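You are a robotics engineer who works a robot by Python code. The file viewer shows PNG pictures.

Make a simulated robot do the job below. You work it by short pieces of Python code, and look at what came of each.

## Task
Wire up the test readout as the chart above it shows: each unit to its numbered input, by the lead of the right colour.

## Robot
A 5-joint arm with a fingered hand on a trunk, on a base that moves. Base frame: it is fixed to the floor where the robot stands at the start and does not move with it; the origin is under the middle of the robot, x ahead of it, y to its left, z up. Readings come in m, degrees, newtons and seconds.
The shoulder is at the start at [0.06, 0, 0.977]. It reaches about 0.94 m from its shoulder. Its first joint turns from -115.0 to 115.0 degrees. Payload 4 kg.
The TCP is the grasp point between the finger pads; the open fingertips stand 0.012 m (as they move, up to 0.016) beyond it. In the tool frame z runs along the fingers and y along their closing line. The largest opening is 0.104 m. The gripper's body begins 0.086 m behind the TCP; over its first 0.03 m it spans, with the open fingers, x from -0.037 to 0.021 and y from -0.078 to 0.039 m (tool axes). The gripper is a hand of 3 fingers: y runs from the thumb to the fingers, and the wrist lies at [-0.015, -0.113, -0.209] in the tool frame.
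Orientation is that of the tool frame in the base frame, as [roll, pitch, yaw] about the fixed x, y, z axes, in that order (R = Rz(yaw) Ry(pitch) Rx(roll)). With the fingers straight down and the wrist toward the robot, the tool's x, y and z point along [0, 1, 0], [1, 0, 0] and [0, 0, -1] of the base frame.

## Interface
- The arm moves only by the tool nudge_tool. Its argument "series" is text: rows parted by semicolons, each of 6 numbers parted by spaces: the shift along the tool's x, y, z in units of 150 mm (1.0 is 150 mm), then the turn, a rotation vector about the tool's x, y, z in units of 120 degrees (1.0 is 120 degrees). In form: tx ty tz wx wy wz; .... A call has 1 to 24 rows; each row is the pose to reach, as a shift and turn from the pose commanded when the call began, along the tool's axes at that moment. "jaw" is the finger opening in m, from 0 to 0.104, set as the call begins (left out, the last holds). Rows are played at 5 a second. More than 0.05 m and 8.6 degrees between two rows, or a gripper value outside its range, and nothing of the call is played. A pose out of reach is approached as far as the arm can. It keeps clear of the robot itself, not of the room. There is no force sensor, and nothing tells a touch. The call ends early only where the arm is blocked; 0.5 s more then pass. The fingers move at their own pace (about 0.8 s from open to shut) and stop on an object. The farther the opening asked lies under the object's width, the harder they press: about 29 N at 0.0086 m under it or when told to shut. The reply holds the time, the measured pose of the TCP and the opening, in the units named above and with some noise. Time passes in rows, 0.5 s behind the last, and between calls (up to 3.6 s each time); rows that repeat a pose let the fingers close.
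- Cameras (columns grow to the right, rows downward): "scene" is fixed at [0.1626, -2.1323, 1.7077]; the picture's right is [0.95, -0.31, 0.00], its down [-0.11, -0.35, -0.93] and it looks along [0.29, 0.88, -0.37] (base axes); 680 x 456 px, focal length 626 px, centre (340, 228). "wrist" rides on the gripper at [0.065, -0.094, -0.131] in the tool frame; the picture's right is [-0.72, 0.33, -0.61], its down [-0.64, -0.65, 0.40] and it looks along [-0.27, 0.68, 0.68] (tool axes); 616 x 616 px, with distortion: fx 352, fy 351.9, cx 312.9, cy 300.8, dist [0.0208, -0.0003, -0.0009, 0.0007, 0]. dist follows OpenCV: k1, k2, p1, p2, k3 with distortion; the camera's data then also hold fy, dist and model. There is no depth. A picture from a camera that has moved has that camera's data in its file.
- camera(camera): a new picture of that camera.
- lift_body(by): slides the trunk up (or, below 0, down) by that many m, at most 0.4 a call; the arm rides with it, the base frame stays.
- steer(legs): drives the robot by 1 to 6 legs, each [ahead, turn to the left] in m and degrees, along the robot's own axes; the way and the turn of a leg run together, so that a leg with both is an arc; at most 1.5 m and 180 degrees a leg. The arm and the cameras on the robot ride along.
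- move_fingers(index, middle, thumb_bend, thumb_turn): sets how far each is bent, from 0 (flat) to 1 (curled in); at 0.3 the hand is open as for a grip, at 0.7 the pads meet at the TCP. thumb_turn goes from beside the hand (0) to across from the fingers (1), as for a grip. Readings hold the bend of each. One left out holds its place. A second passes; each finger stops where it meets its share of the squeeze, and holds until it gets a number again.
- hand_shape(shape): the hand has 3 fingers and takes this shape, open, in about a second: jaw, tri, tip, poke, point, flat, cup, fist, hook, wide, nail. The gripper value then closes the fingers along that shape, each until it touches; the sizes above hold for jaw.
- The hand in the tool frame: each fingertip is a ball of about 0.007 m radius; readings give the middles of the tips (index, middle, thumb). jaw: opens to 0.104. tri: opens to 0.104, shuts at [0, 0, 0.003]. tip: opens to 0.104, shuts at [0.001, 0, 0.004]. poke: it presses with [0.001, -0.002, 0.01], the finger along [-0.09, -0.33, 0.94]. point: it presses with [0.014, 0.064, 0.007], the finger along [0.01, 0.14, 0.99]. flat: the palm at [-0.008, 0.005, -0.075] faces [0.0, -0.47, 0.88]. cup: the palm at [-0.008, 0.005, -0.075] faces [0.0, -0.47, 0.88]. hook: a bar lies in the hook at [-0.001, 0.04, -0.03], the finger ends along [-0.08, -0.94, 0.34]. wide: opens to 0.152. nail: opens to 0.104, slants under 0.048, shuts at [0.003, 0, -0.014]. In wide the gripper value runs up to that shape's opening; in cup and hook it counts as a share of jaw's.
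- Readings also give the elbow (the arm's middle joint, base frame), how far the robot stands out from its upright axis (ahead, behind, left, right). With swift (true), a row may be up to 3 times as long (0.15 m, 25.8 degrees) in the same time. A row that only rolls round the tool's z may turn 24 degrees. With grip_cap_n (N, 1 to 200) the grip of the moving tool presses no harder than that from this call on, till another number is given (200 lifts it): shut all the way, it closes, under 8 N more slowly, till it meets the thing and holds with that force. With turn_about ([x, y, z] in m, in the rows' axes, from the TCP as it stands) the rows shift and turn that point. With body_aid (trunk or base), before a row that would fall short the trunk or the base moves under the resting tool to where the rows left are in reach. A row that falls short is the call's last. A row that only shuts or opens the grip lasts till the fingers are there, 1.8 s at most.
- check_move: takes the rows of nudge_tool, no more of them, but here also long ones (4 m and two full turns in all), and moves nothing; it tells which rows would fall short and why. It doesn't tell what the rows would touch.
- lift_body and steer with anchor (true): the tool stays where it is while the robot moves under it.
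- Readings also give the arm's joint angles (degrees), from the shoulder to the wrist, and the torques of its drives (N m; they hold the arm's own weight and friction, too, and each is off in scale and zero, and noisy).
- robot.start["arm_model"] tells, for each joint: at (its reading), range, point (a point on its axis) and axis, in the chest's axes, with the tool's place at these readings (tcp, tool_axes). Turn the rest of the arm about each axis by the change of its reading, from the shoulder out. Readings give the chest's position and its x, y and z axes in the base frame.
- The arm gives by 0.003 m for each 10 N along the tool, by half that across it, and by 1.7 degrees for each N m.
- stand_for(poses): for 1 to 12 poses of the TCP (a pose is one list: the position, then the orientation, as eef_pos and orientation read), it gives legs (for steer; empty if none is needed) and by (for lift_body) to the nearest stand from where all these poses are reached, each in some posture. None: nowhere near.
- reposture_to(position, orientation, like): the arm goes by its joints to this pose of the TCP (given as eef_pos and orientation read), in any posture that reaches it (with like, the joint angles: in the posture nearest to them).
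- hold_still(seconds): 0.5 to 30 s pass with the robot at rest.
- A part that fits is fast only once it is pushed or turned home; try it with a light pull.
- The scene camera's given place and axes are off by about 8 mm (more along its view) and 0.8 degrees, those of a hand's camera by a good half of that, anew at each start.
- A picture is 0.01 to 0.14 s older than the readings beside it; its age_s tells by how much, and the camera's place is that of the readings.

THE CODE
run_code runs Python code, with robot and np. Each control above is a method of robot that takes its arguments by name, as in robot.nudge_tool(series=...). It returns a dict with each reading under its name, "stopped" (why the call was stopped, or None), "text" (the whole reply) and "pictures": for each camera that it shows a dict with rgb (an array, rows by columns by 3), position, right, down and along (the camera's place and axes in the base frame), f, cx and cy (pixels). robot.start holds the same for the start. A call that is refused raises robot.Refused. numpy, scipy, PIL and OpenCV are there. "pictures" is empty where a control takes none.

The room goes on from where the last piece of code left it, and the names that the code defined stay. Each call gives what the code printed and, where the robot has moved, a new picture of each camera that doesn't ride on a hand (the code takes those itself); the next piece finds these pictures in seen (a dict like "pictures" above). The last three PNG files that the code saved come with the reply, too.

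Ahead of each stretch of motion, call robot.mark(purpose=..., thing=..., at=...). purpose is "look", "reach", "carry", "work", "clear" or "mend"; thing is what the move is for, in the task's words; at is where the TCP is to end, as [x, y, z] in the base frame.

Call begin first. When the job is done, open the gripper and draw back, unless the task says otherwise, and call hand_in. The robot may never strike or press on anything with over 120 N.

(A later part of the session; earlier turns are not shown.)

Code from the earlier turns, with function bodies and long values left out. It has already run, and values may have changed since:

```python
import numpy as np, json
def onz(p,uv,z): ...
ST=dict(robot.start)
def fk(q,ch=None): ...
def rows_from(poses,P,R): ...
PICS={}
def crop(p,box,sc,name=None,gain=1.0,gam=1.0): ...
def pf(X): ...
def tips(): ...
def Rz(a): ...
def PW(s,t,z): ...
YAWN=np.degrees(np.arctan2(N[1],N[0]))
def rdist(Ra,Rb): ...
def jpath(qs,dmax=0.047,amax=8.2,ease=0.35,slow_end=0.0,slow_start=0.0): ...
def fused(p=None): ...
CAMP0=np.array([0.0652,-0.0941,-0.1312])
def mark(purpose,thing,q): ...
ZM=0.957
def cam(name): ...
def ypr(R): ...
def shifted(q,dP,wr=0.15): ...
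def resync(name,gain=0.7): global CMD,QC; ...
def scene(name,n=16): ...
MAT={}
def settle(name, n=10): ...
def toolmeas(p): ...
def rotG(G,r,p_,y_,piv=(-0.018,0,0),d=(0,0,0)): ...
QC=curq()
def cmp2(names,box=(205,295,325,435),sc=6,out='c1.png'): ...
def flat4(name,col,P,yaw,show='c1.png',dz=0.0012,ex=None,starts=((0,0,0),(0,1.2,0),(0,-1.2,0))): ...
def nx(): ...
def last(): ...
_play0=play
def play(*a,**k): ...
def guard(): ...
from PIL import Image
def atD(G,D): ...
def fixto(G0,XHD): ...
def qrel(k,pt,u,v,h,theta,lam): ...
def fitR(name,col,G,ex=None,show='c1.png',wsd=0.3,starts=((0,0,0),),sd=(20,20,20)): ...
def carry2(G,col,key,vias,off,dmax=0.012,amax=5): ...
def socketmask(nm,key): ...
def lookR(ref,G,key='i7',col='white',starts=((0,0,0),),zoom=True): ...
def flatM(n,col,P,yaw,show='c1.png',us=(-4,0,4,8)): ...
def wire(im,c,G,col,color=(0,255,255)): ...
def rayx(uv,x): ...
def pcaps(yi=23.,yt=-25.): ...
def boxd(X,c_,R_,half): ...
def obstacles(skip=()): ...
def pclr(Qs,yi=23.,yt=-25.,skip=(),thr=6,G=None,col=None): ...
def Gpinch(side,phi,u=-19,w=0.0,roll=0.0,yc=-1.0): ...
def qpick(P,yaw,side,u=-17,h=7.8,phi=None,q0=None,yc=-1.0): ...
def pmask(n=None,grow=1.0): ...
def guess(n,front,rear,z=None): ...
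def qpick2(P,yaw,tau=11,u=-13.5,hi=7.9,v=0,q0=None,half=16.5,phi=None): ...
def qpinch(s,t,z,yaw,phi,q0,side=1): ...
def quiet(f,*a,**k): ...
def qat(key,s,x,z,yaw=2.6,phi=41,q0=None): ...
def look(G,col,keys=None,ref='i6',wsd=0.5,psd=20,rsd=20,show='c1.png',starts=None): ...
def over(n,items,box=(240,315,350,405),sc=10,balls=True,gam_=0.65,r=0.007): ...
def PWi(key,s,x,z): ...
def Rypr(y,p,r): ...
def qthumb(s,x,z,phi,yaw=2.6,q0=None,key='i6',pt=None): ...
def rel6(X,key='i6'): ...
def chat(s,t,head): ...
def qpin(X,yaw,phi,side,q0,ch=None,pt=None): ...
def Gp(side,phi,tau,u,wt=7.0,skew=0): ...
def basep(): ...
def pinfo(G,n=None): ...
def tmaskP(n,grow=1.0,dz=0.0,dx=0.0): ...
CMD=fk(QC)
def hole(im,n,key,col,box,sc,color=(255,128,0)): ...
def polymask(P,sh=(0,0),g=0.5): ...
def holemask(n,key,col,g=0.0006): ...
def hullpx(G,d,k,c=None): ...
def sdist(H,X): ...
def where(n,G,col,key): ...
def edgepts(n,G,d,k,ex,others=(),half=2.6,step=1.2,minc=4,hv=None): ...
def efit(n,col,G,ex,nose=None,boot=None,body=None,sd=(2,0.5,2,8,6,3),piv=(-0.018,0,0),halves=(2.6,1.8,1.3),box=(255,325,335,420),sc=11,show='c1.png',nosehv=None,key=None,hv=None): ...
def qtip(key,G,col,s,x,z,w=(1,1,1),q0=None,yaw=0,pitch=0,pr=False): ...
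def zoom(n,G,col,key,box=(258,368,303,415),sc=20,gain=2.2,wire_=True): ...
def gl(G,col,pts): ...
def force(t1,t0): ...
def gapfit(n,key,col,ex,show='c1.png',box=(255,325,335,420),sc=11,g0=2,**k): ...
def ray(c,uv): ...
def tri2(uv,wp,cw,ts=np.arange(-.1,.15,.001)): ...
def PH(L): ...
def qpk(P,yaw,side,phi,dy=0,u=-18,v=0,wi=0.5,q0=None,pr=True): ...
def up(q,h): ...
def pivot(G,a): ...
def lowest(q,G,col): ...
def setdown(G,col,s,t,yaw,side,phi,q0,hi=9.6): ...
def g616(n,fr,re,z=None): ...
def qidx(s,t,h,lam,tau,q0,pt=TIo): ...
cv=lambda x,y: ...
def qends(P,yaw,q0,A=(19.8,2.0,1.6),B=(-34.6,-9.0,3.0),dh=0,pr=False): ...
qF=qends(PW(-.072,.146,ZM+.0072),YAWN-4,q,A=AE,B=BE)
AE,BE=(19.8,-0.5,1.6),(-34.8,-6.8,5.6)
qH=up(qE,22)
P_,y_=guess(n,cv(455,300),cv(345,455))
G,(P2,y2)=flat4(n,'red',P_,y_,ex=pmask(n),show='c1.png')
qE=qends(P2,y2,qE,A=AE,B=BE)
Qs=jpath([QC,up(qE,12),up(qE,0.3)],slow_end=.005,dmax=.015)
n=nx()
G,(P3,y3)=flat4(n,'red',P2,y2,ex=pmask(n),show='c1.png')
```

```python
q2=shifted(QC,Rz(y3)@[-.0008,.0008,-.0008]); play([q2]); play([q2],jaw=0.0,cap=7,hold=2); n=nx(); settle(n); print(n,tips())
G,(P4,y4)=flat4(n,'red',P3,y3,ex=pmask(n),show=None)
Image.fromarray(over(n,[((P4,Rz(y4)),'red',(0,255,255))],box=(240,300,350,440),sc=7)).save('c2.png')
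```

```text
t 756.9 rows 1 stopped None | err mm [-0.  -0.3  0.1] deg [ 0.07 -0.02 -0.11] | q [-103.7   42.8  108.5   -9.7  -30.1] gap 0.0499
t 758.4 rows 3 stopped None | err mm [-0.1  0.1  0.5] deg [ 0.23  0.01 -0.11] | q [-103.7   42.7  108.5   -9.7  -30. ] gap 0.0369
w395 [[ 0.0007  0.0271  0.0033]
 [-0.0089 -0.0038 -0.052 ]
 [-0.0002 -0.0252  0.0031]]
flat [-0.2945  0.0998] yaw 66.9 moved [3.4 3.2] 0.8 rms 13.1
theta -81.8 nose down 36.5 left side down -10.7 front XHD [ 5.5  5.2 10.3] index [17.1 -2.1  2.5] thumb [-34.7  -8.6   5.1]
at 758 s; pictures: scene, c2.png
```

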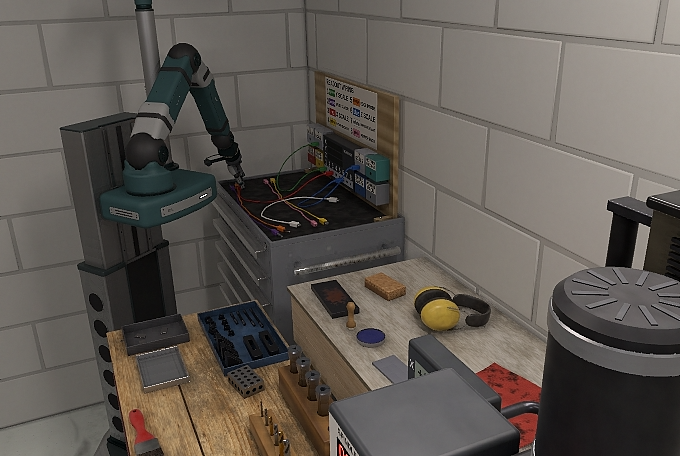

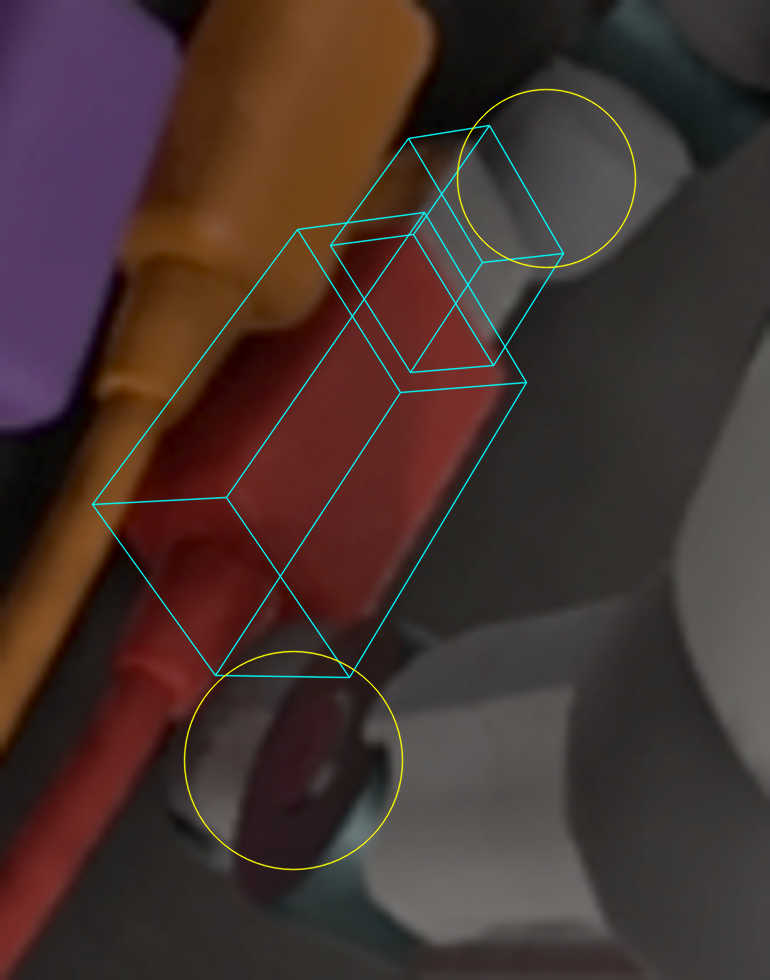

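```python
GE=G; mark('carry','red plug',qF); play([up(QC,4),up(QC,9),up(QC,14)]); n=nx(); settle(n); print(n,tips())
cmp2(['w395',n],box=(230,290,360,450),sc=6)
```

```text
t 759.5 rows 3 stopped None | err mm [-0.7 -0.4 -5.5] deg [ 0.23  0.01 -0.11] | q [-103.7   41.6  108.9   -9.   -30. ] gap 0.0285
settled after 2
w396 [[ 0.0016  0.0183  0.0022]
 [-0.0091 -0.0027 -0.0595]
 [-0.0005 -0.0195  0.0027]]
at 760 s; pictures: scene, c1.png
```

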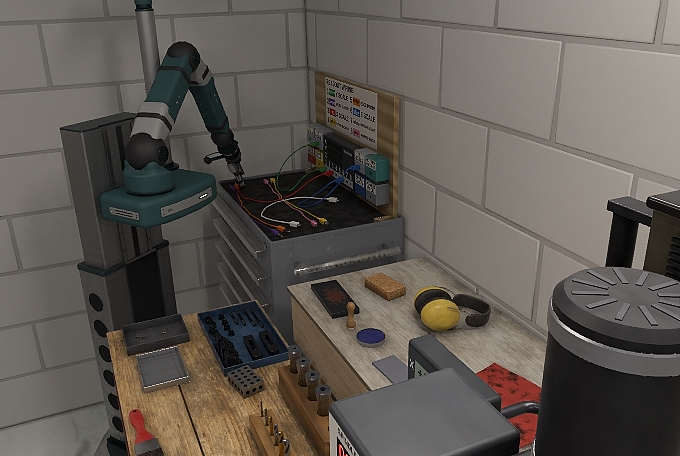

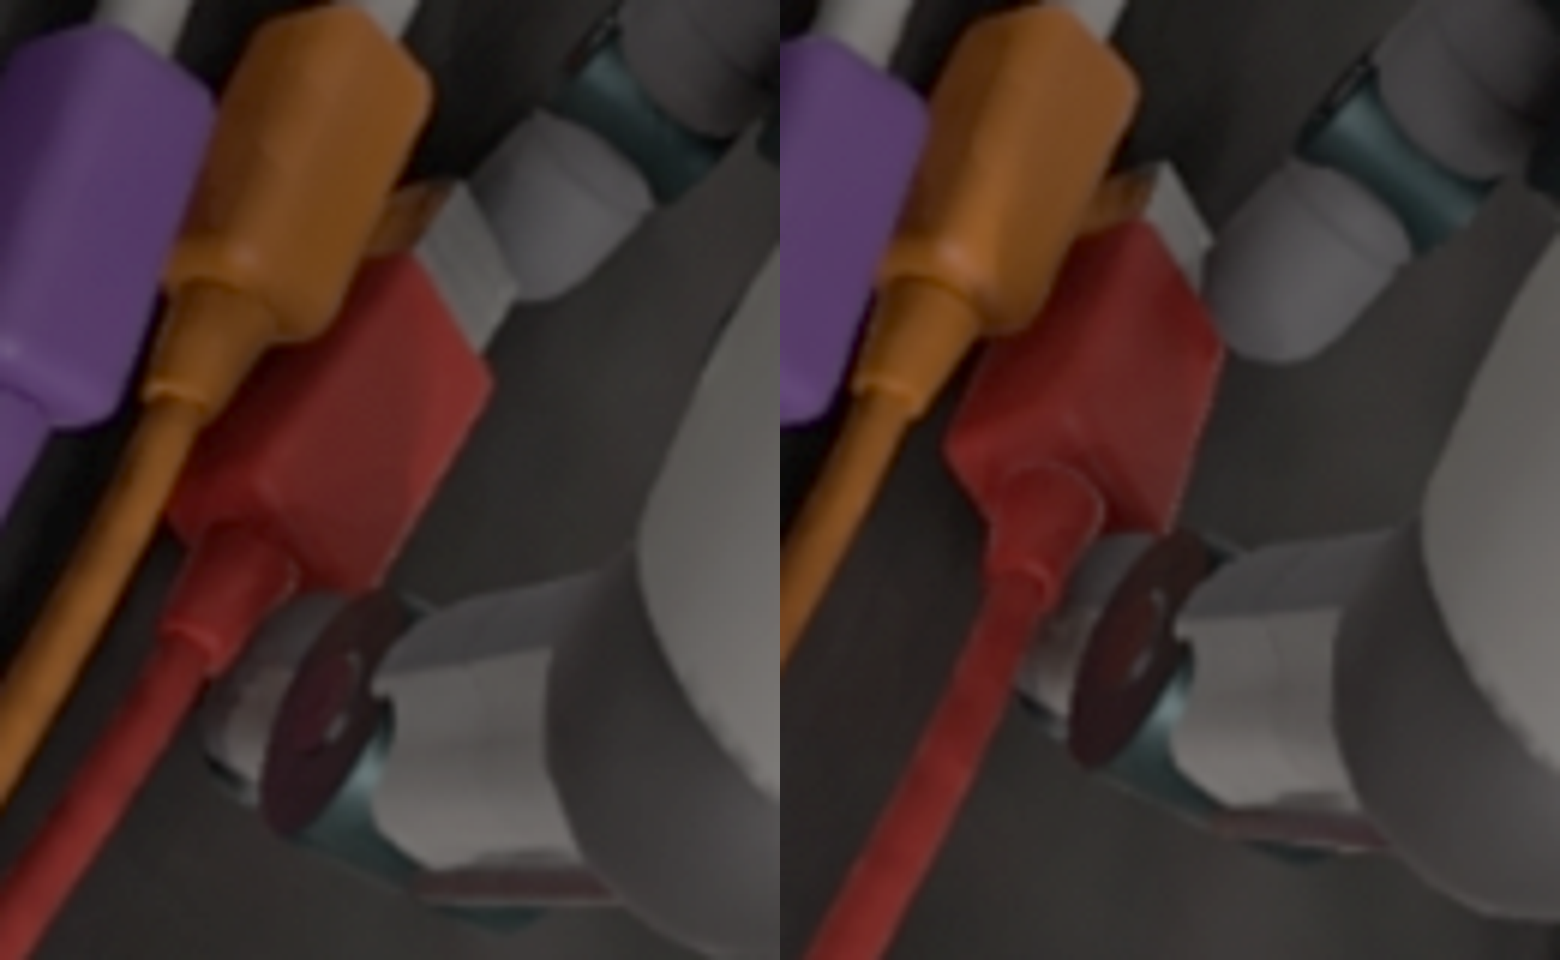

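```python
n=last(); p=PICS[n]; print((p['position']-(CMD[0]+CMD[1]@CAMP0))*1000, ST['joint torques'])
Pt,Rt=toolmeas(p)
G0=rotG(GE,0,15,3,piv=(-.028,0,0),d=np.array([4,0,0]))
ex=pmask(n)
Gn=efit(n,'red',G0,ex,sd=(5,4,5,15,15,15),box=(240,300,340,420),sc=8,halves=(4,3,2,1.5),nose=np.array([[1165,165],[1212,243],[1150,180],[1205,285]])/6+[230-130,290])
print(ypr(Rz(YAWN).T@Rt@Gn[1]), pf(Pt+Rt@Gn[0])-[0,0,ZM])
```

```text
[-0.8465 -1.0895 -5.3122] [0.25, -17.82, -1.28, -4.69, -0.1, -0.66, -0.1]
efit [-2.5  3.1  2.2  0.4  3.6 -4.7  0.1] sd [1.4 1.  1.  2.2 0.6 0.7 0.2] n 49 4 rms px 0.19
tau -63.8  phi 82.5 skew 71.9 index [ 4.5 -4.7 11.1] thumb [-31.2 -12.    0.8]
[64.9 18.5 -0.9] [-0.2976  0.1005  0.0099]
at 760 s; pictures: c1.png
```

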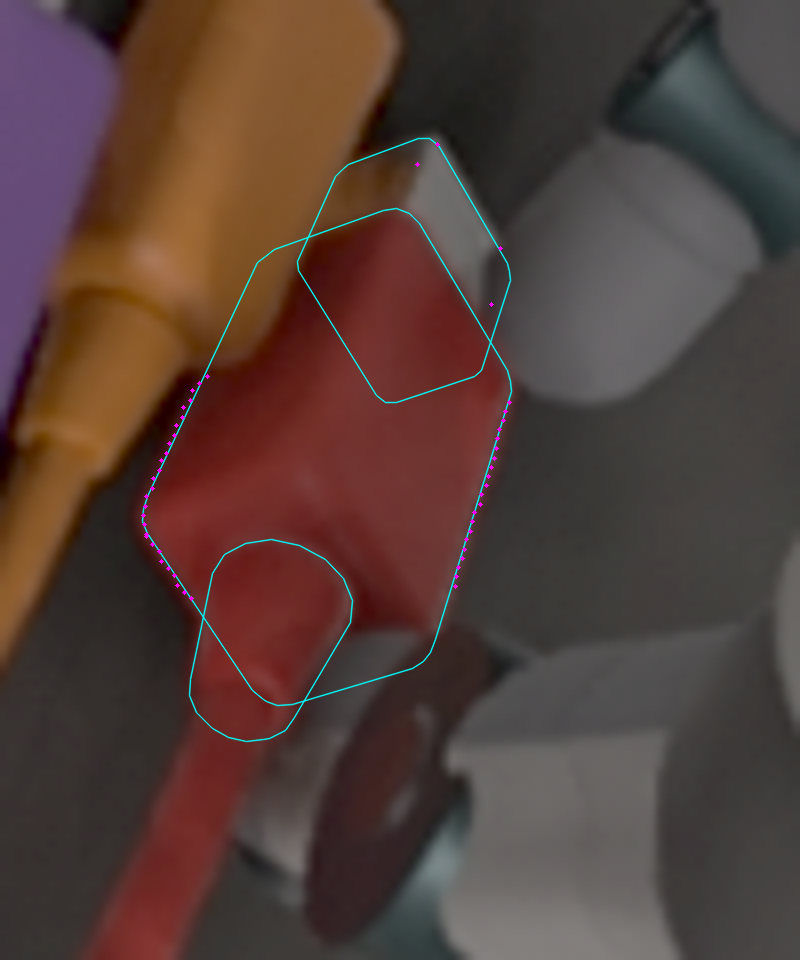

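```python
def play(*a,**k):
    guard(); r=_play0(*a,**k)
    for l in r['text'].split('\n'):
        if 'out of reach' in l or 'short' in l: print('!!',l)
    return r
# the last row was not played: the commanded pose is the one before it
QC=up(QC,-5); CMD=fk(QC); print((fused()[0]-CMD[0])*1000)
mark('mend','red plug',up(QC,-8)); play([up(QC,-4),up(QC,-8)],jaw=.052,hold=2); n=nx(); settle(n); print(n,tips())
G,(P4,y4)=flat4(n,'red',P4,y4,ex=pmask(n),show=None)
Image.fromarray(over(n,[((P4,Rz(y4)),'red',(0,255,255))],box=(200,280,350,440),sc=6)).save('c2.png')
```

```text
[-0.7259 -0.3585 -0.5374]
t 760.8 rows 4 stopped None | err mm [-0.8  0.6 -1. ] deg [ 0.12  0.   -0.11] | q [-103.7   42.8  108.4   -9.7  -30.1] gap 0.057
w397 [[-0.0005  0.0366  0.0042]
 [-0.0091 -0.0034 -0.0485]
 [-0.0003 -0.0349  0.0026]]
flat [-0.2969  0.1019] yaw 66.2 moved [1. 3.] -0.7 rms 12.0
theta -81.0 nose down 36.6 left side down -10.3 front XHD [ 7.5  6.8 10. ] index [25.9 -4.6  1.2] thumb [-45.  -12.5   5.6]
at 761 s; pictures: scene, c2.png
```

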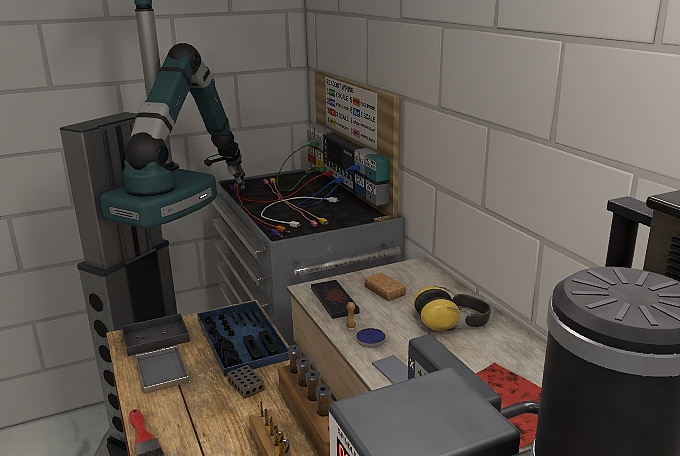

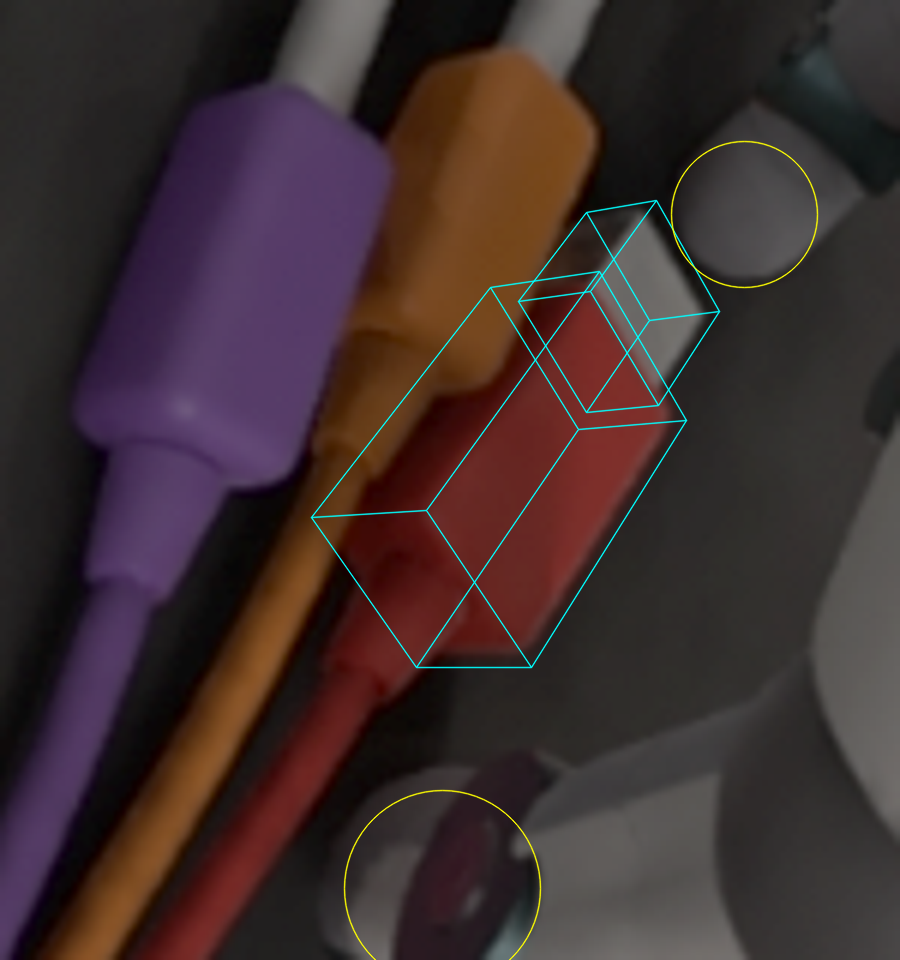

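```python
MAT['redL']=(P4,y4); resync(last(),0.7); pt=tips()[0].copy(); pt[0]=0
Qs=[]; q=QC; s0,t0=pf(P4+Rz(y4)@[.026,0,0])[:2]
pl=lambda u,v:pf(P4+Rz(y4)@[u/1000,v/1000,0])[:2]
for (u,v,h,lam,tau) in [(26,-2,10,68,9),(25,2,10,66,14),(20,3.5,9.8,64,17),(12,3,9.6,62,18),(4,2,9.6,62,18),(-4,1,9.6,62,18),(-12,0,9.6,62,18)]:
    q=qidx(*pl(u,v),h,lam,tau,q,pt=pt); Qs.append(q)
print(np.round(Qs,1)[[0,-1]],[round(rdist(fk(a)[1],fk(b)[1]),1) for a,b in zip([QC]+Qs[:-1],Qs)])
mark('mend','red plug',Qs[-1]); play(Qs); n=nx(); settle(n); print(n)
crop(PICS[n],(150,260,400,510),4,'c2.png',gam=.7)
```

```text
[[-103.8   43.2  101.8    5.2  -23. ]
 [-102.7   41.7  101.    17.7  -16.1]] [np.float64(11.1), np.float64(6.4), np.float64(4.3), np.float64(2.7), np.float64(0.1), np.float64(0.1), np.float64(0.1)]
Traceback (most recent call last):
  File "code626", line 7, in <module>
    mark('mend','red plug',Qs[-1]); play(Qs); n=nx(); settle(n); print(n)
                                    ~~~~^^^^
  File "code625", line 2, in play
    guard(); r=_play0(*a,**k)
               ~~~~~~^^^^^^^^
  File "code22", line 43, in play
    r=upd(robot.nudge_tool(series=rows_from(part,*CMD),**kw)); CMD=part[-1]; QC=Qs[n-1]; Qs=Qs[n:]
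          ~~~~~~~~~~~~~~~~^^^^^^^^^^^^^^^^^^^^^^^^^^^^^^^^^^
Refused: row 1 steps farther than a row can; nothing moved
at 761 s; pictures: scene
```

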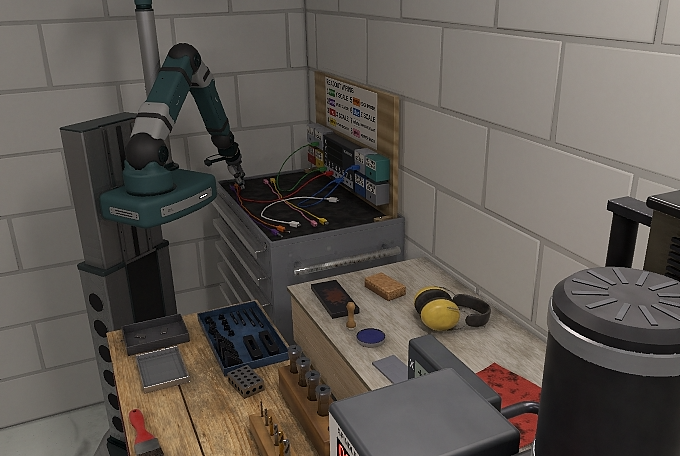

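```python
def chk(Qs):
    Qs=list(Qs); Qs=Qs if len(Qs)<=24 else [Qs[i] for i in np.linspace(0,len(Qs)-1,24).round().astype(int)]
    t_=robot.check_move(series=rows_from([fk(q) for q in Qs],*CMD))['text']; return t_
Qs=[(QC+Qs[0])/2]+Qs; t_=chk(Qs); print(t_)
if 'short' not in t_ or 'no row' in t_.lower():
    play(Qs); n=nx(); settle(n); print(n)
    crop(PICS[n],(150,260,400,510),4,'c2.png',gam=.7)
```

```text
every row is in reach
fingertips at the last pose, as now bent (base frame): [[0.487, 0.144, 0.969], [0.483, 0.122, 1.031], [0.462, 0.081, 0.992]]
t 762.9 rows 8 stopped None | err mm [-0.8 -0.2 -1.1] deg [-0.05  0.06  0.03] | q [-102.8   41.8  101.    17.6  -16.1] gap 0.0519
settled after 3
w398
at 763 s; pictures: scene, c2.png
```

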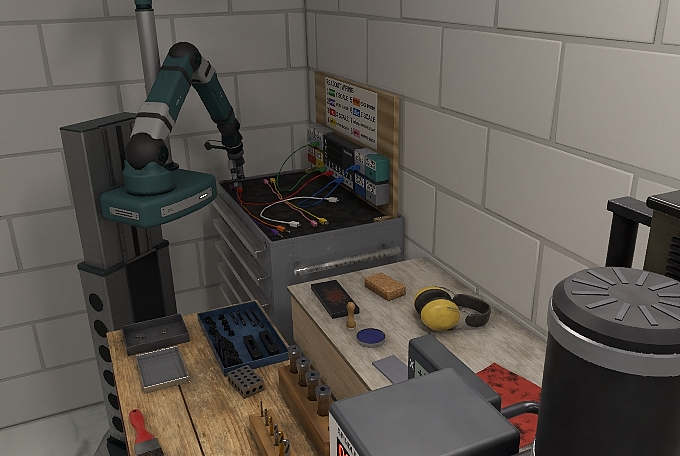

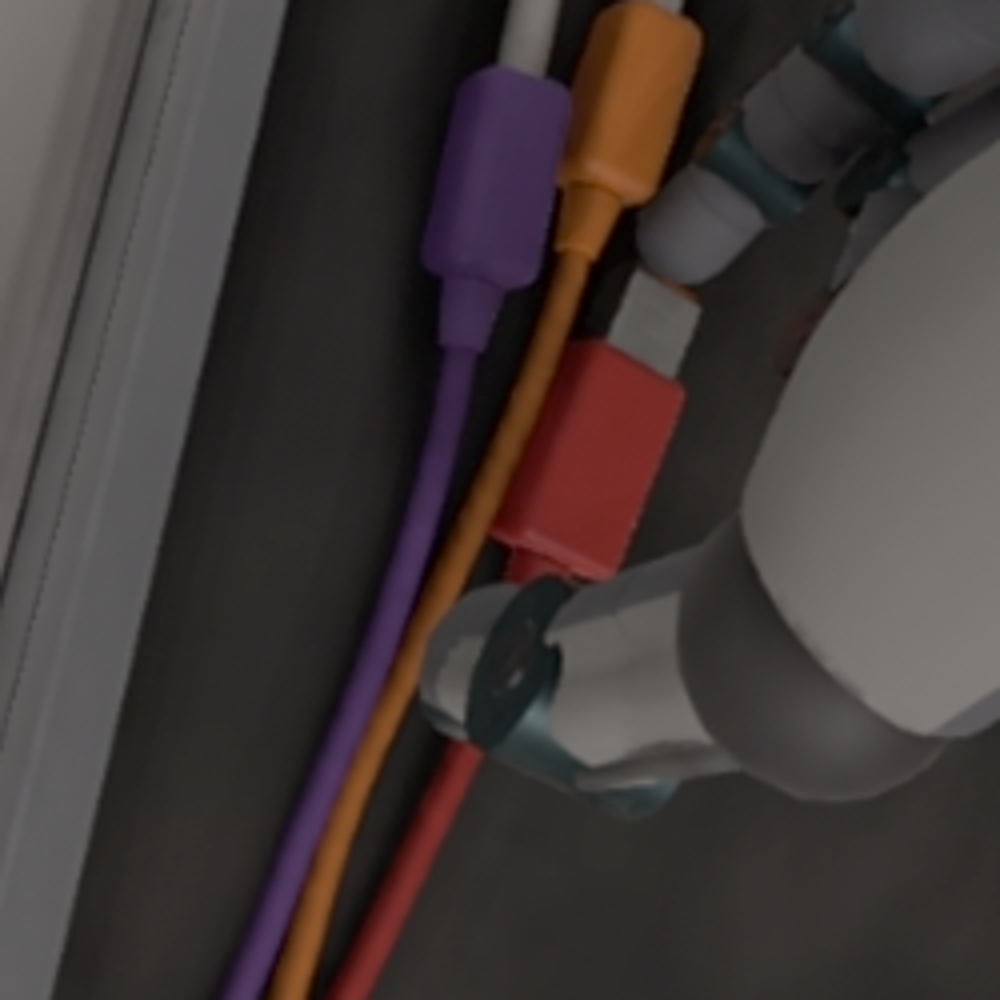

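```python
n=last(); P_,y_=guess(n,cv(635,365),cv(555,565)); G,MAT['redL']=flat4(n,'red',P_,y_,ex=pmask(n),show='c1.png')
P_,y_=guess(n,cv(652,25),cv(598,195)); G,MAT['orangeL']=flat4(n,'orange',P_,y_,ex=pmask(n),show=None)
G,MAT['purpleL']=flat4(n,'purple',*MAT['purpleL'],ex=pmask(n),show=None)
c=cam(n)
for nm,pts in dict(orange=[(575,265),(520,420),(440,590),(360,770),(295,990)],purple=[(462,355),(435,490),(370,670),(245,990)],red=[(470,750),(350,990)]).items(): print(nm,[pf(onz(c,cv(*u)/2,ZM+.003))[:2].round(3).tolist() for u in pts])
crop(PICS[n],(0,0,616,616),2,'c3.png',gam=.7)
```

```text
flat [-0.3079  0.0698] yaw 75.6 moved [-0.1  2. ] 0.3 rms 12.8
theta -102.4 nose down 17.4 left side down -8.8 front XHD [-3.7  5.3 20.1] index [18.5  0.6  3.1] thumb [-42.4  15.7  24.6]
flat [-0.3127  0.1188] yaw 81.0 moved [1.4 0.6] -0.4 rms 10.4
theta -107.9 nose down 16.4 left side down -10.4 front XHD [22.1 45.8 31.2] index [-29.3 -13.5   2.9] thumb [-88.5   7.1  24.5]
flat [-0.3317  0.1034] yaw 88.1 moved [ 0.2 -0.2] -0.2 rms 10.8
theta -115.2 nose down 15.0 left side down -12.4 front XHD [32.3 25.  23.1] index [-14.6 -28.2   2.9] thumb [-70.8  -0.4  24.5]
orange [[-0.316, 0.082], [-0.32, 0.059], [-0.327, 0.037], [-0.333, 0.015], [-0.336, -0.009]]
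purple [[-0.33, 0.066], [-0.33, 0.049], [-0.334, 0.026], [-0.342, -0.009]]
red [[-0.319, 0.018], [-0.329, -0.009]]
at 763 s; pictures: c1.png, c3.png
```

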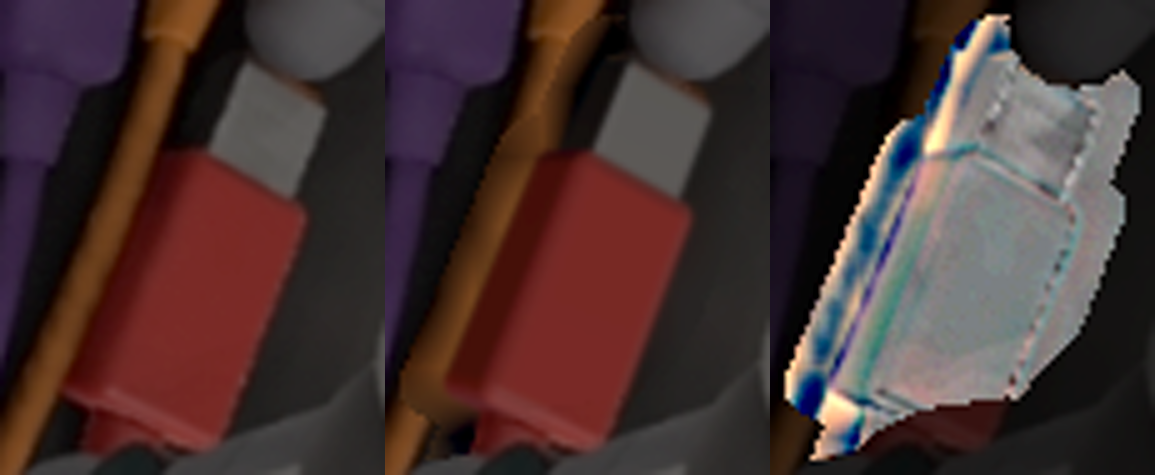

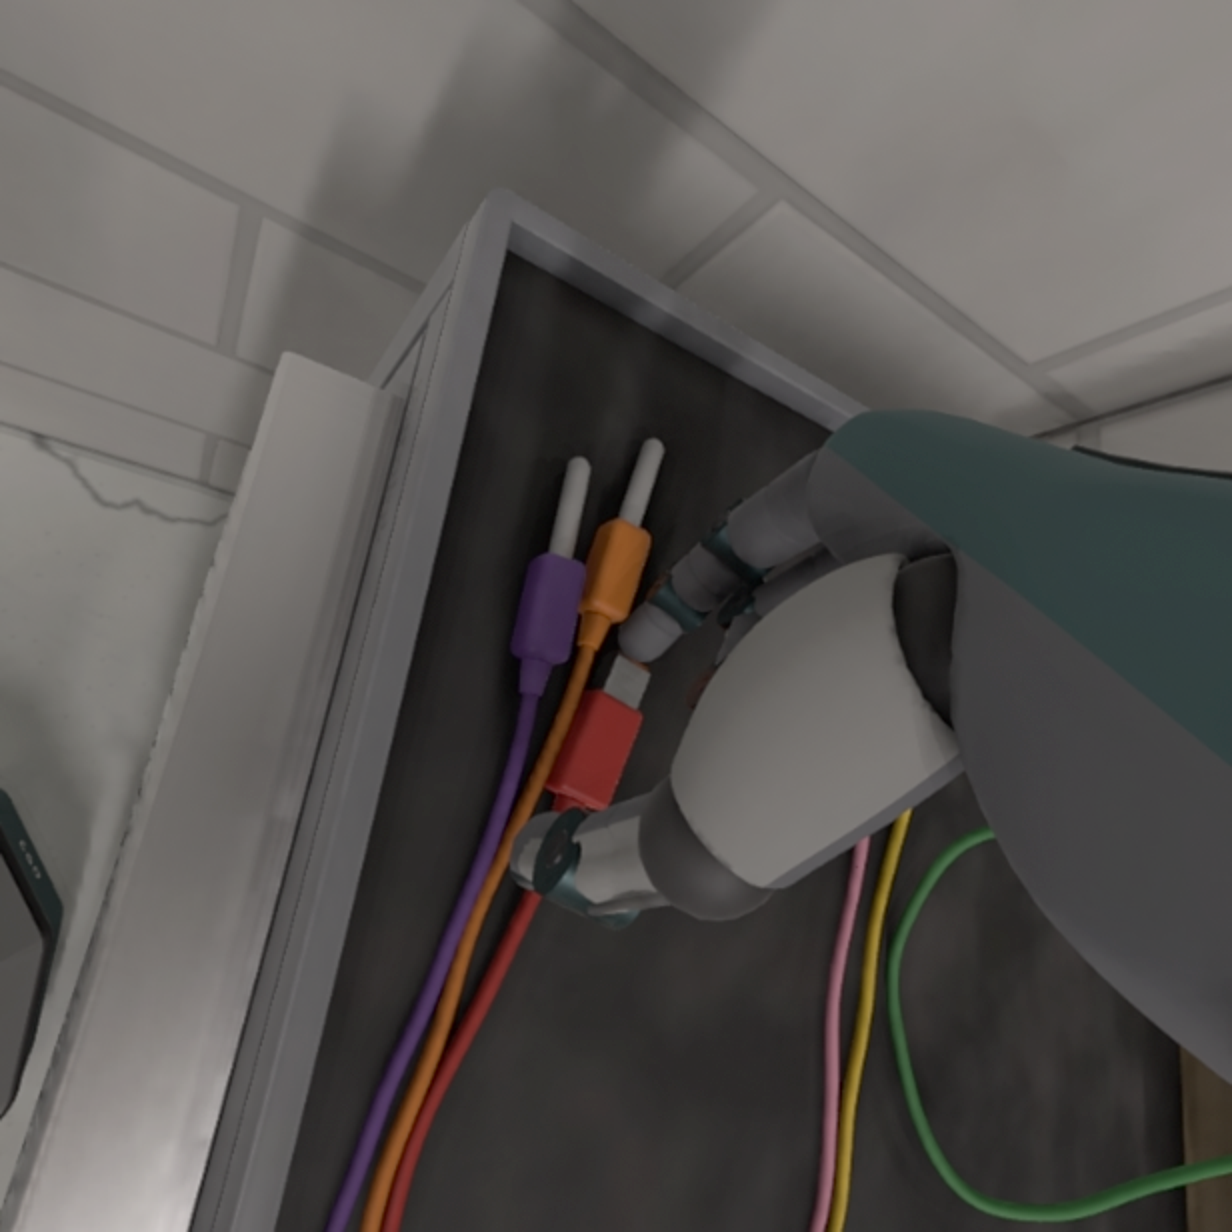

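```python
resync(last(),0.7); pt=np.array([0,.033,.004]); P4,y4=MAT['redL']
Qs=[]; q=QC
for (u,v,h,lam,tau) in [(20,1,16,60,19),(14,6,23,56,20),(0,13,25,52,21),(-10,17.5,21,50,21),(-11,17.5,15.3,50,21),(-11,13,14.6,50,21),(-11,7,14.2,50,21),(-10,0,12.5,50,21),(-9,-8,10.5,50,21),(-8,-16,10.2,50,21),(-6,-24,10.2,50,21)]:
    q=qidx(*pl(u,v),h,lam,tau,q,pt=pt); Qs.append(q)
print(np.round(Qs,1)[[0,4,-1]]); t_=chk(Qs); print(t_)
if t_.startswith('every'):
    mark('mend','red plug',Qs[-1]); play(Qs); n=nx(); settle(n); print(n)
    crop(PICS[n],(150,260,400,510),4,'c2.png',gam=.7)
```

```text
[[-102.8   41.5   99.8   20.2  -13.6]
 [-102.6   38.3  106.1   19.6   -1.9]
 [ -99.1   41.7  100.5   21.8   -6. ]]
every row is in reach
fingertips at the last pose, as now bent (base frame): [[0.506, 0.112, 0.97], [0.503, 0.095, 1.031], [0.471, 0.06, 0.995]]
t 765.6 rows 11 stopped None | err mm [ 0.8 -0.4  0.8] deg [-0.02 -0.06  0.17] | q [-99.1  41.7 100.4  21.8  -6.2] gap 0.0507
w399
at 766 s; pictures: scene, c2.png
```

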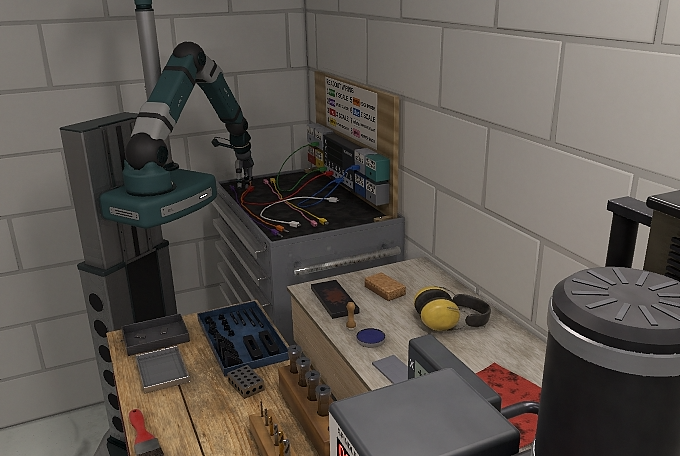

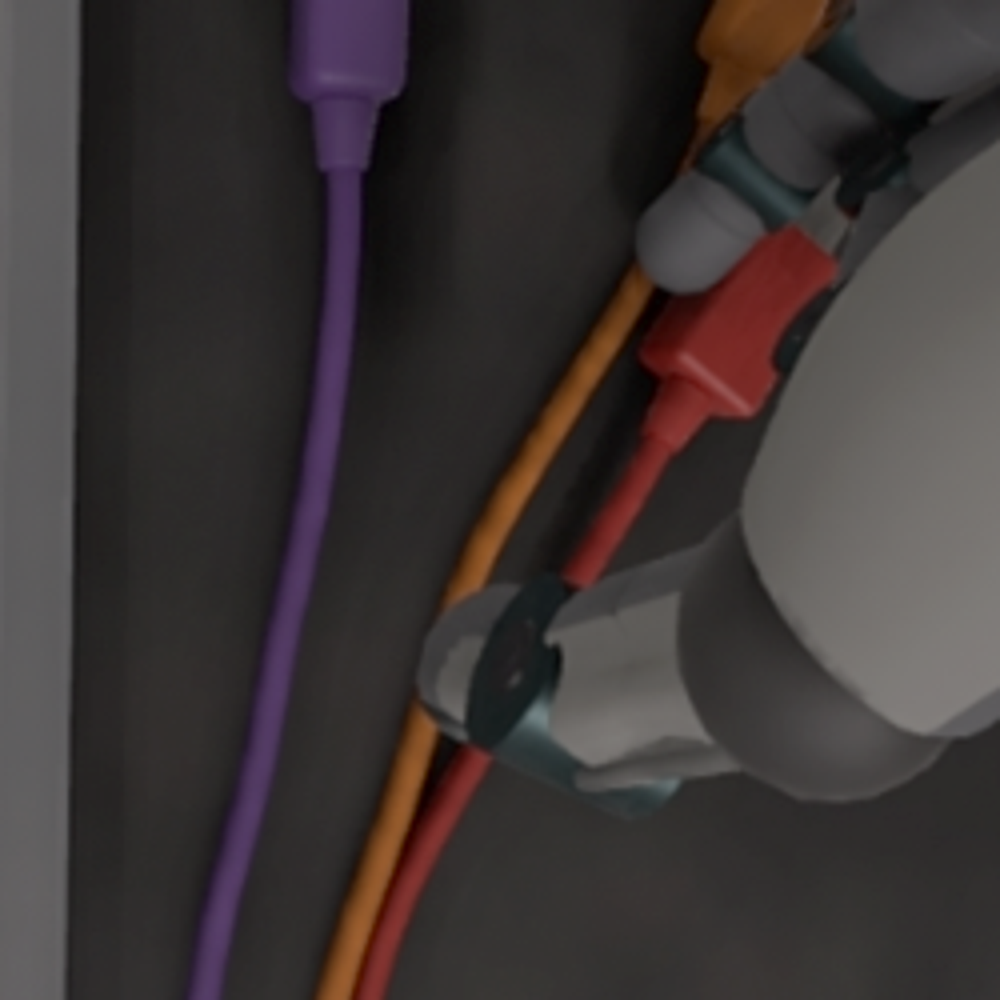

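```python
n=last(); c=cam(n); Pt,Rt=toolmeas(PICS[n]); print('index',(pf(Pt+Rt@tips()[0])-[0,0,ZM]).round(4))
P_,y_=guess(n,cv(800,265),cv(695,385)); G,MAT['redL']=flat4(n,'red',P_,y_,ex=pmask(n),show='c1.png')
for h in (.0023,.005): print(h,[pf(onz(c,cv(*u)/2,ZM+h))[:2].round(4).tolist() for u in [(715,115),(690,170),(640,280),(580,380),(500,510),(410,760)]])
crop(PICS[n],(240,200,400,400),6,'c2.png',gam=.7); c=scene('s99'); crop(c,(205,150,325,230),8,'c3.png',gam=.7)
```

```text
index [-0.2857  0.057   0.0113]
flat [-0.2659  0.059 ] yaw 52.0 moved [1.7 5.5] 10.3 rms 14.5
theta -91.3 nose down 16.0 left side down -2.0 front XHD [-14.3  35.4  30.6] index [-13.8  14.3   4. ] thumb [-75.   17.4  28.6]
0.0023 [[-0.2743, 0.0767], [-0.279, 0.0683], [-0.2881, 0.0521], [-0.2981, 0.0383], [-0.3105, 0.0216], [-0.3235, -0.0082]]
0.005 [[-0.2759, 0.0763], [-0.2806, 0.0679], [-0.2895, 0.052], [-0.2994, 0.0384], [-0.3116, 0.022], [-0.3244, -0.0074]]
at 766 s; pictures: c1.png, c2.png, c3.png
```

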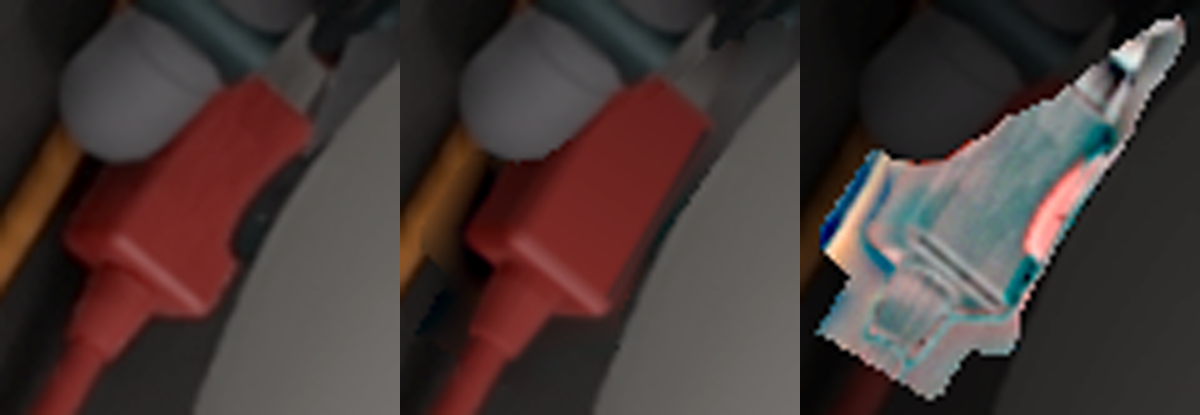

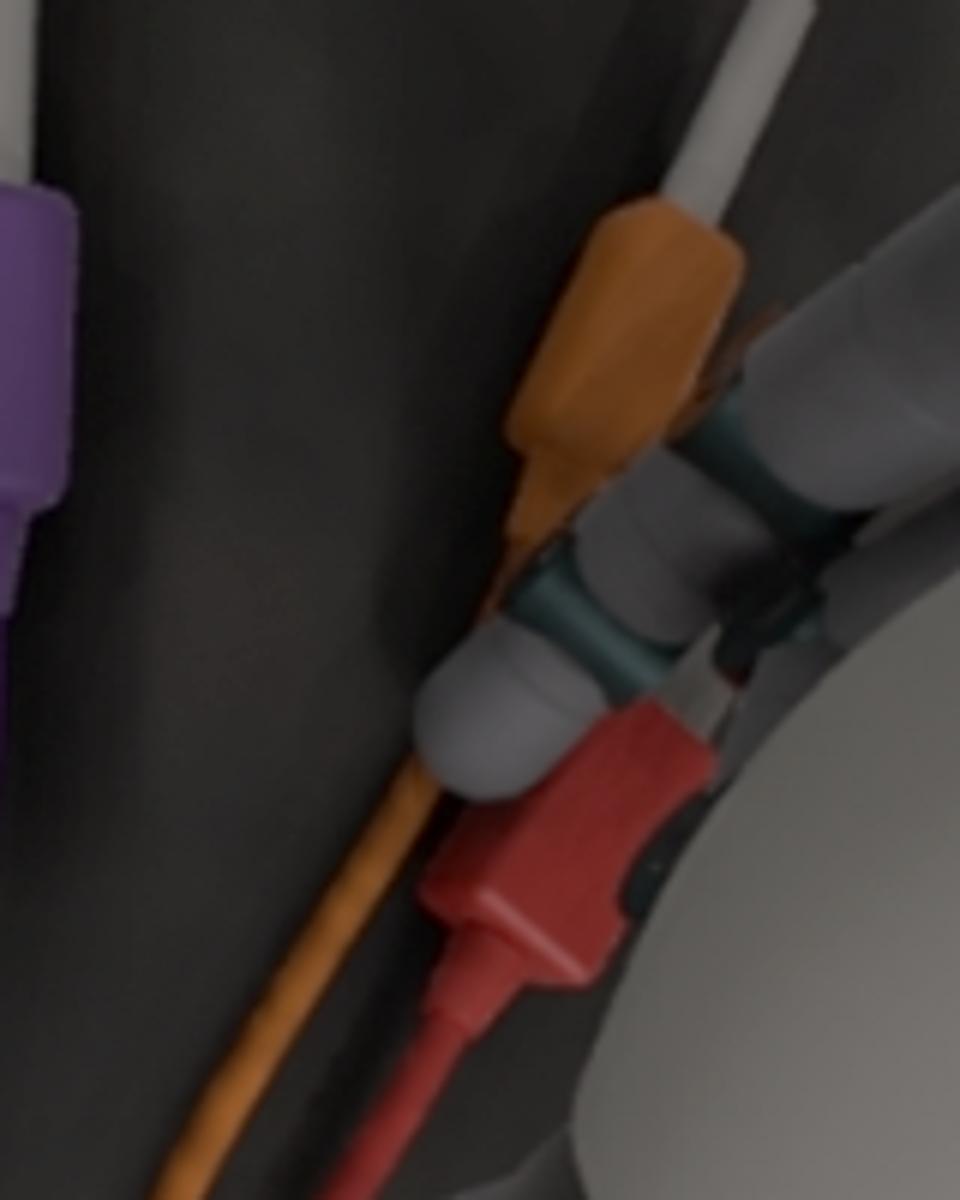

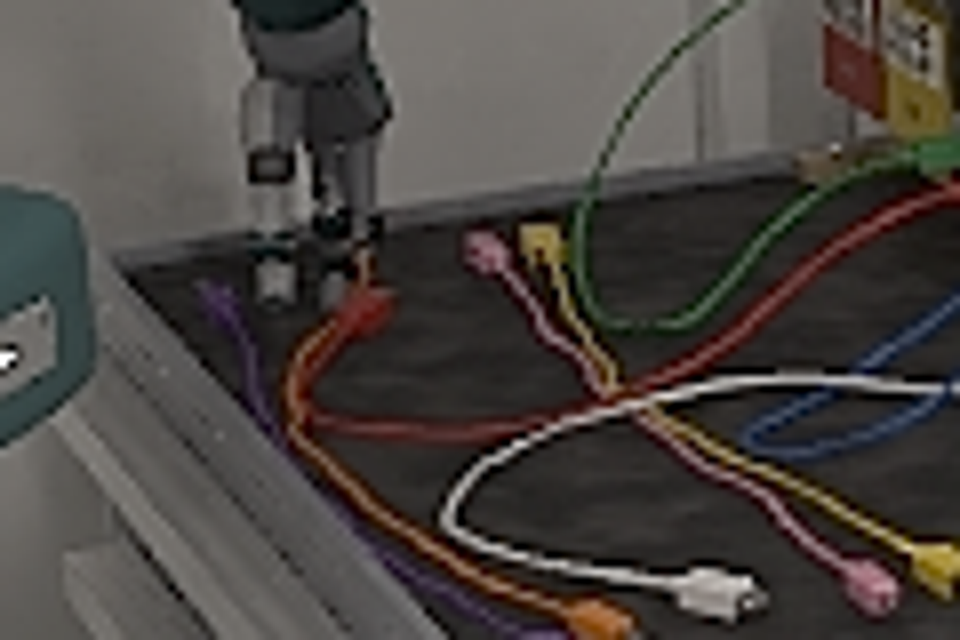

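```python
Qs=[]; q=QC
for (s_,t_,h,lam,tau) in [(-.290,.058,10.0,50,21),(-.298,.060,9.8,50,21),(-.307,.062,9.8,50,21),(-.316,.064,9.8,51,21),(-.319,.0645,10.5,52,21),(-.317,.066,18,54,19),(-.305,.07,26,58,16)]:
    q=qidx(s_,t_,h,lam,tau,q,pt=pt); Qs.append(q)
t_=chk(Qs); print(t_)
if t_.startswith('every'):
    mark('mend','red plug',Qs[-1]); play(Qs); n=nx(); settle(n); print(n)
    crop(PICS[n],(150,200,400,450),4,'c2.png',gam=.7)
```

```text
every row is in reach
fingertips at the last pose, as now bent (base frame): [[0.486, 0.121, 0.986], [0.481, 0.101, 1.045], [0.458, 0.064, 1.005]]
t 767.4 rows 7 stopped None | err mm [-0.1 -1.3 -1.1] deg [-0.31  0.04  0.33] | q [-101.6   37.7  106.3   14.8  -13.2] gap 0.0517
settled after 3
w400
at 767 s; pictures: scene, c2.png
```

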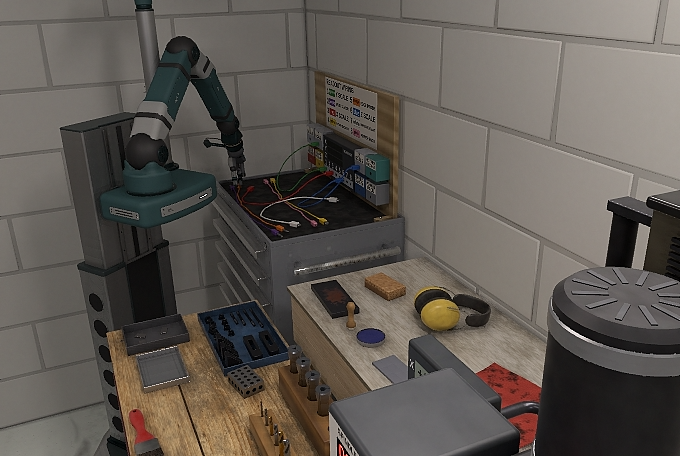

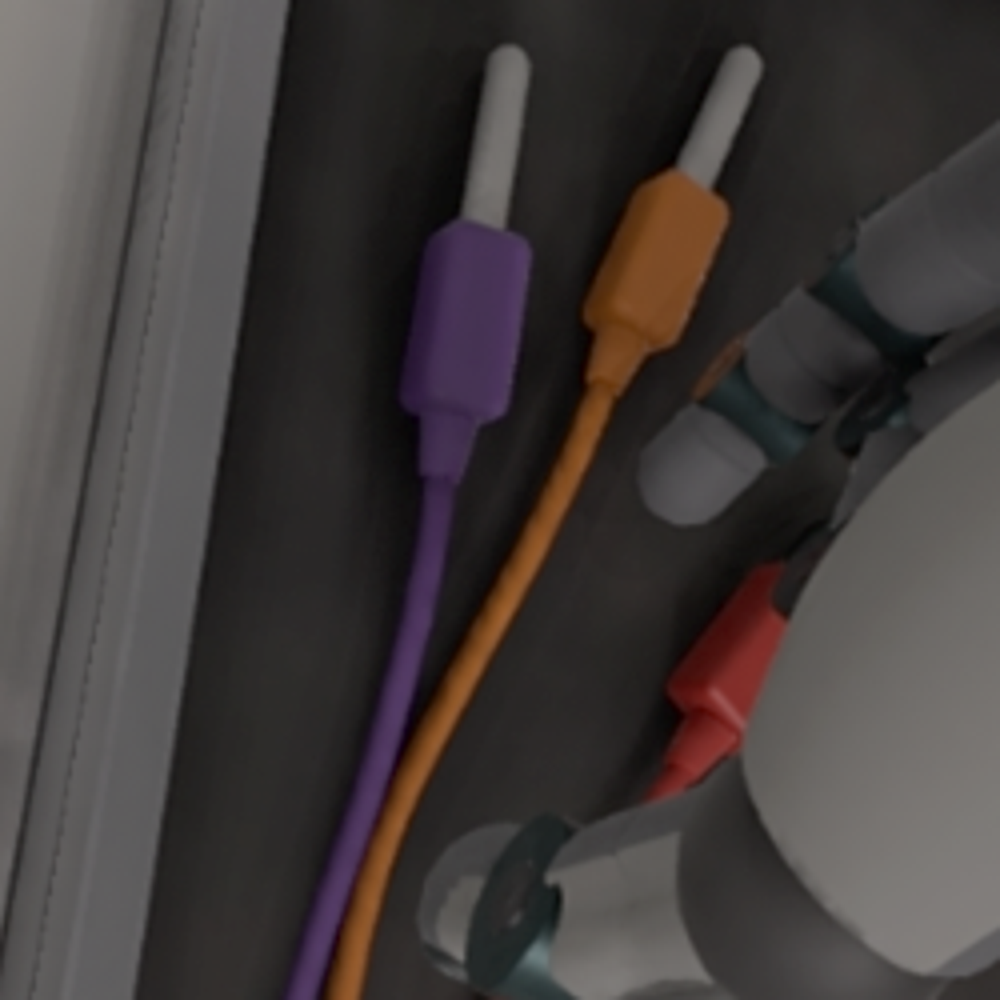

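```python
n=last(); cv2_=lambda x,y:(np.array([x,y])/4+[150,200])*2
P_,y_=guess(n,cv2_(690,195),cv2_(630,330)); G,MAT['orangeL']=flat4(n,'orange',P_,y_,ex=pmask(n),show=None)
c=cam(n); a=pf(onz(c,cv2_(712,712)/2,ZM+.0072)); b=pf(onz(c,cv2_(680,778)/2,ZM+.007)); print(a,b)
yg=YAWN+55; Pg=PW(a[0],a[1],ZM+.0072)+Rz(yg)@[.0285,0,0]; G,MAT['redL']=flat4(n,'red',Pg,yg,ex=pmask(n),show='c1.png')
AE,BE=(4.7,13.3,1.5),(-33.8,-10.9,2.0)
P_,y_=MAT['redL']; qE=qends(P_,y_,[-100,45,115,-25,-40],A=AE,B=BE); print(qE.round(1),pclr([qE],yi=29,yt=-30,thr=5))
for s_,t_,yw in [(-.05,.135,-5),(-.05,.125,-5),(-.06,.135,-8),(-.04,.135,-5),(-.06,.125,-5)]:
    q=qends(PW(s_,t_,ZM+.0072),YAWN+yw,qE,A=AE,B=BE); print(s_,t_,yw,q.round(1),[x for x in pclr([q],yi=23,yt=-24,thr=12,skip=('redL',)) if x[2]!='mat'])
```

```text
flat [-0.2969  0.1194] yaw 70.5 moved [-0.1  1.1] 0.5 rms 10.5
theta -101.5 nose down 19.4 left side down -8.2 front XHD [19.8 62.2 54.6] index [-49.6  -9.5  17.7] thumb [-112.     5.    37.4]
[-0.2841  0.0379  0.9671] [-0.289   0.0278  0.9669]
flat [-0.2657  0.0573] yaw 47.8 moved [-2.1 -3.9] -7.2 rms 17.2
theta -77.3 nose down 21.2 left side down -0.2 front XHD [-38.2  25.1  45.9] index [-17.   36.8  17.9] thumb [-80.2  26.2  37.5]
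[-100.7   41.8  118.6  -28.2  -45. ] [(0.4, 'th1', 'mat', 0), (1.5, 'idx1', 'mat', 0), (2.1, 'idx1', 'redL', 0), (4.9, 'th1', 'redL', 0)]
-0.05 0.135 -5 [-91.1  70.7  50.5  20.1  12.4] [(3.4, 'flange', '~green Y', 0), (11.0, 'palmM', 'panel', 0)]
-0.05 0.125 -5 [-90.5  69.3  53.3  18.8  11.7] [(-3.9, 'flange', '~green Y', 0), (11.4, 'palmM', 'panel', 0)]
-0.06 0.135 -8 [-91.4  68.5  55.4  16.8  16.7] [(2.2, 'flange', '~green Y', 0)]
-0.04 0.135 -5 [-90.7  72.8  46.2  22.3  11.9] [(1.3, 'palmM', 'panel', 0), (3.8, 'flange', '~green Y', 0), (7.8, 'mid3', 'panel', 0)]
-0.06 0.125 -5 [-90.9  67.5  56.9  16.8  12.3] [(-2.1, 'flange', '~green Y', 0), (10.9, 'palmM', '~green Y', 0)]
at 767 s; pictures: c1.png
```

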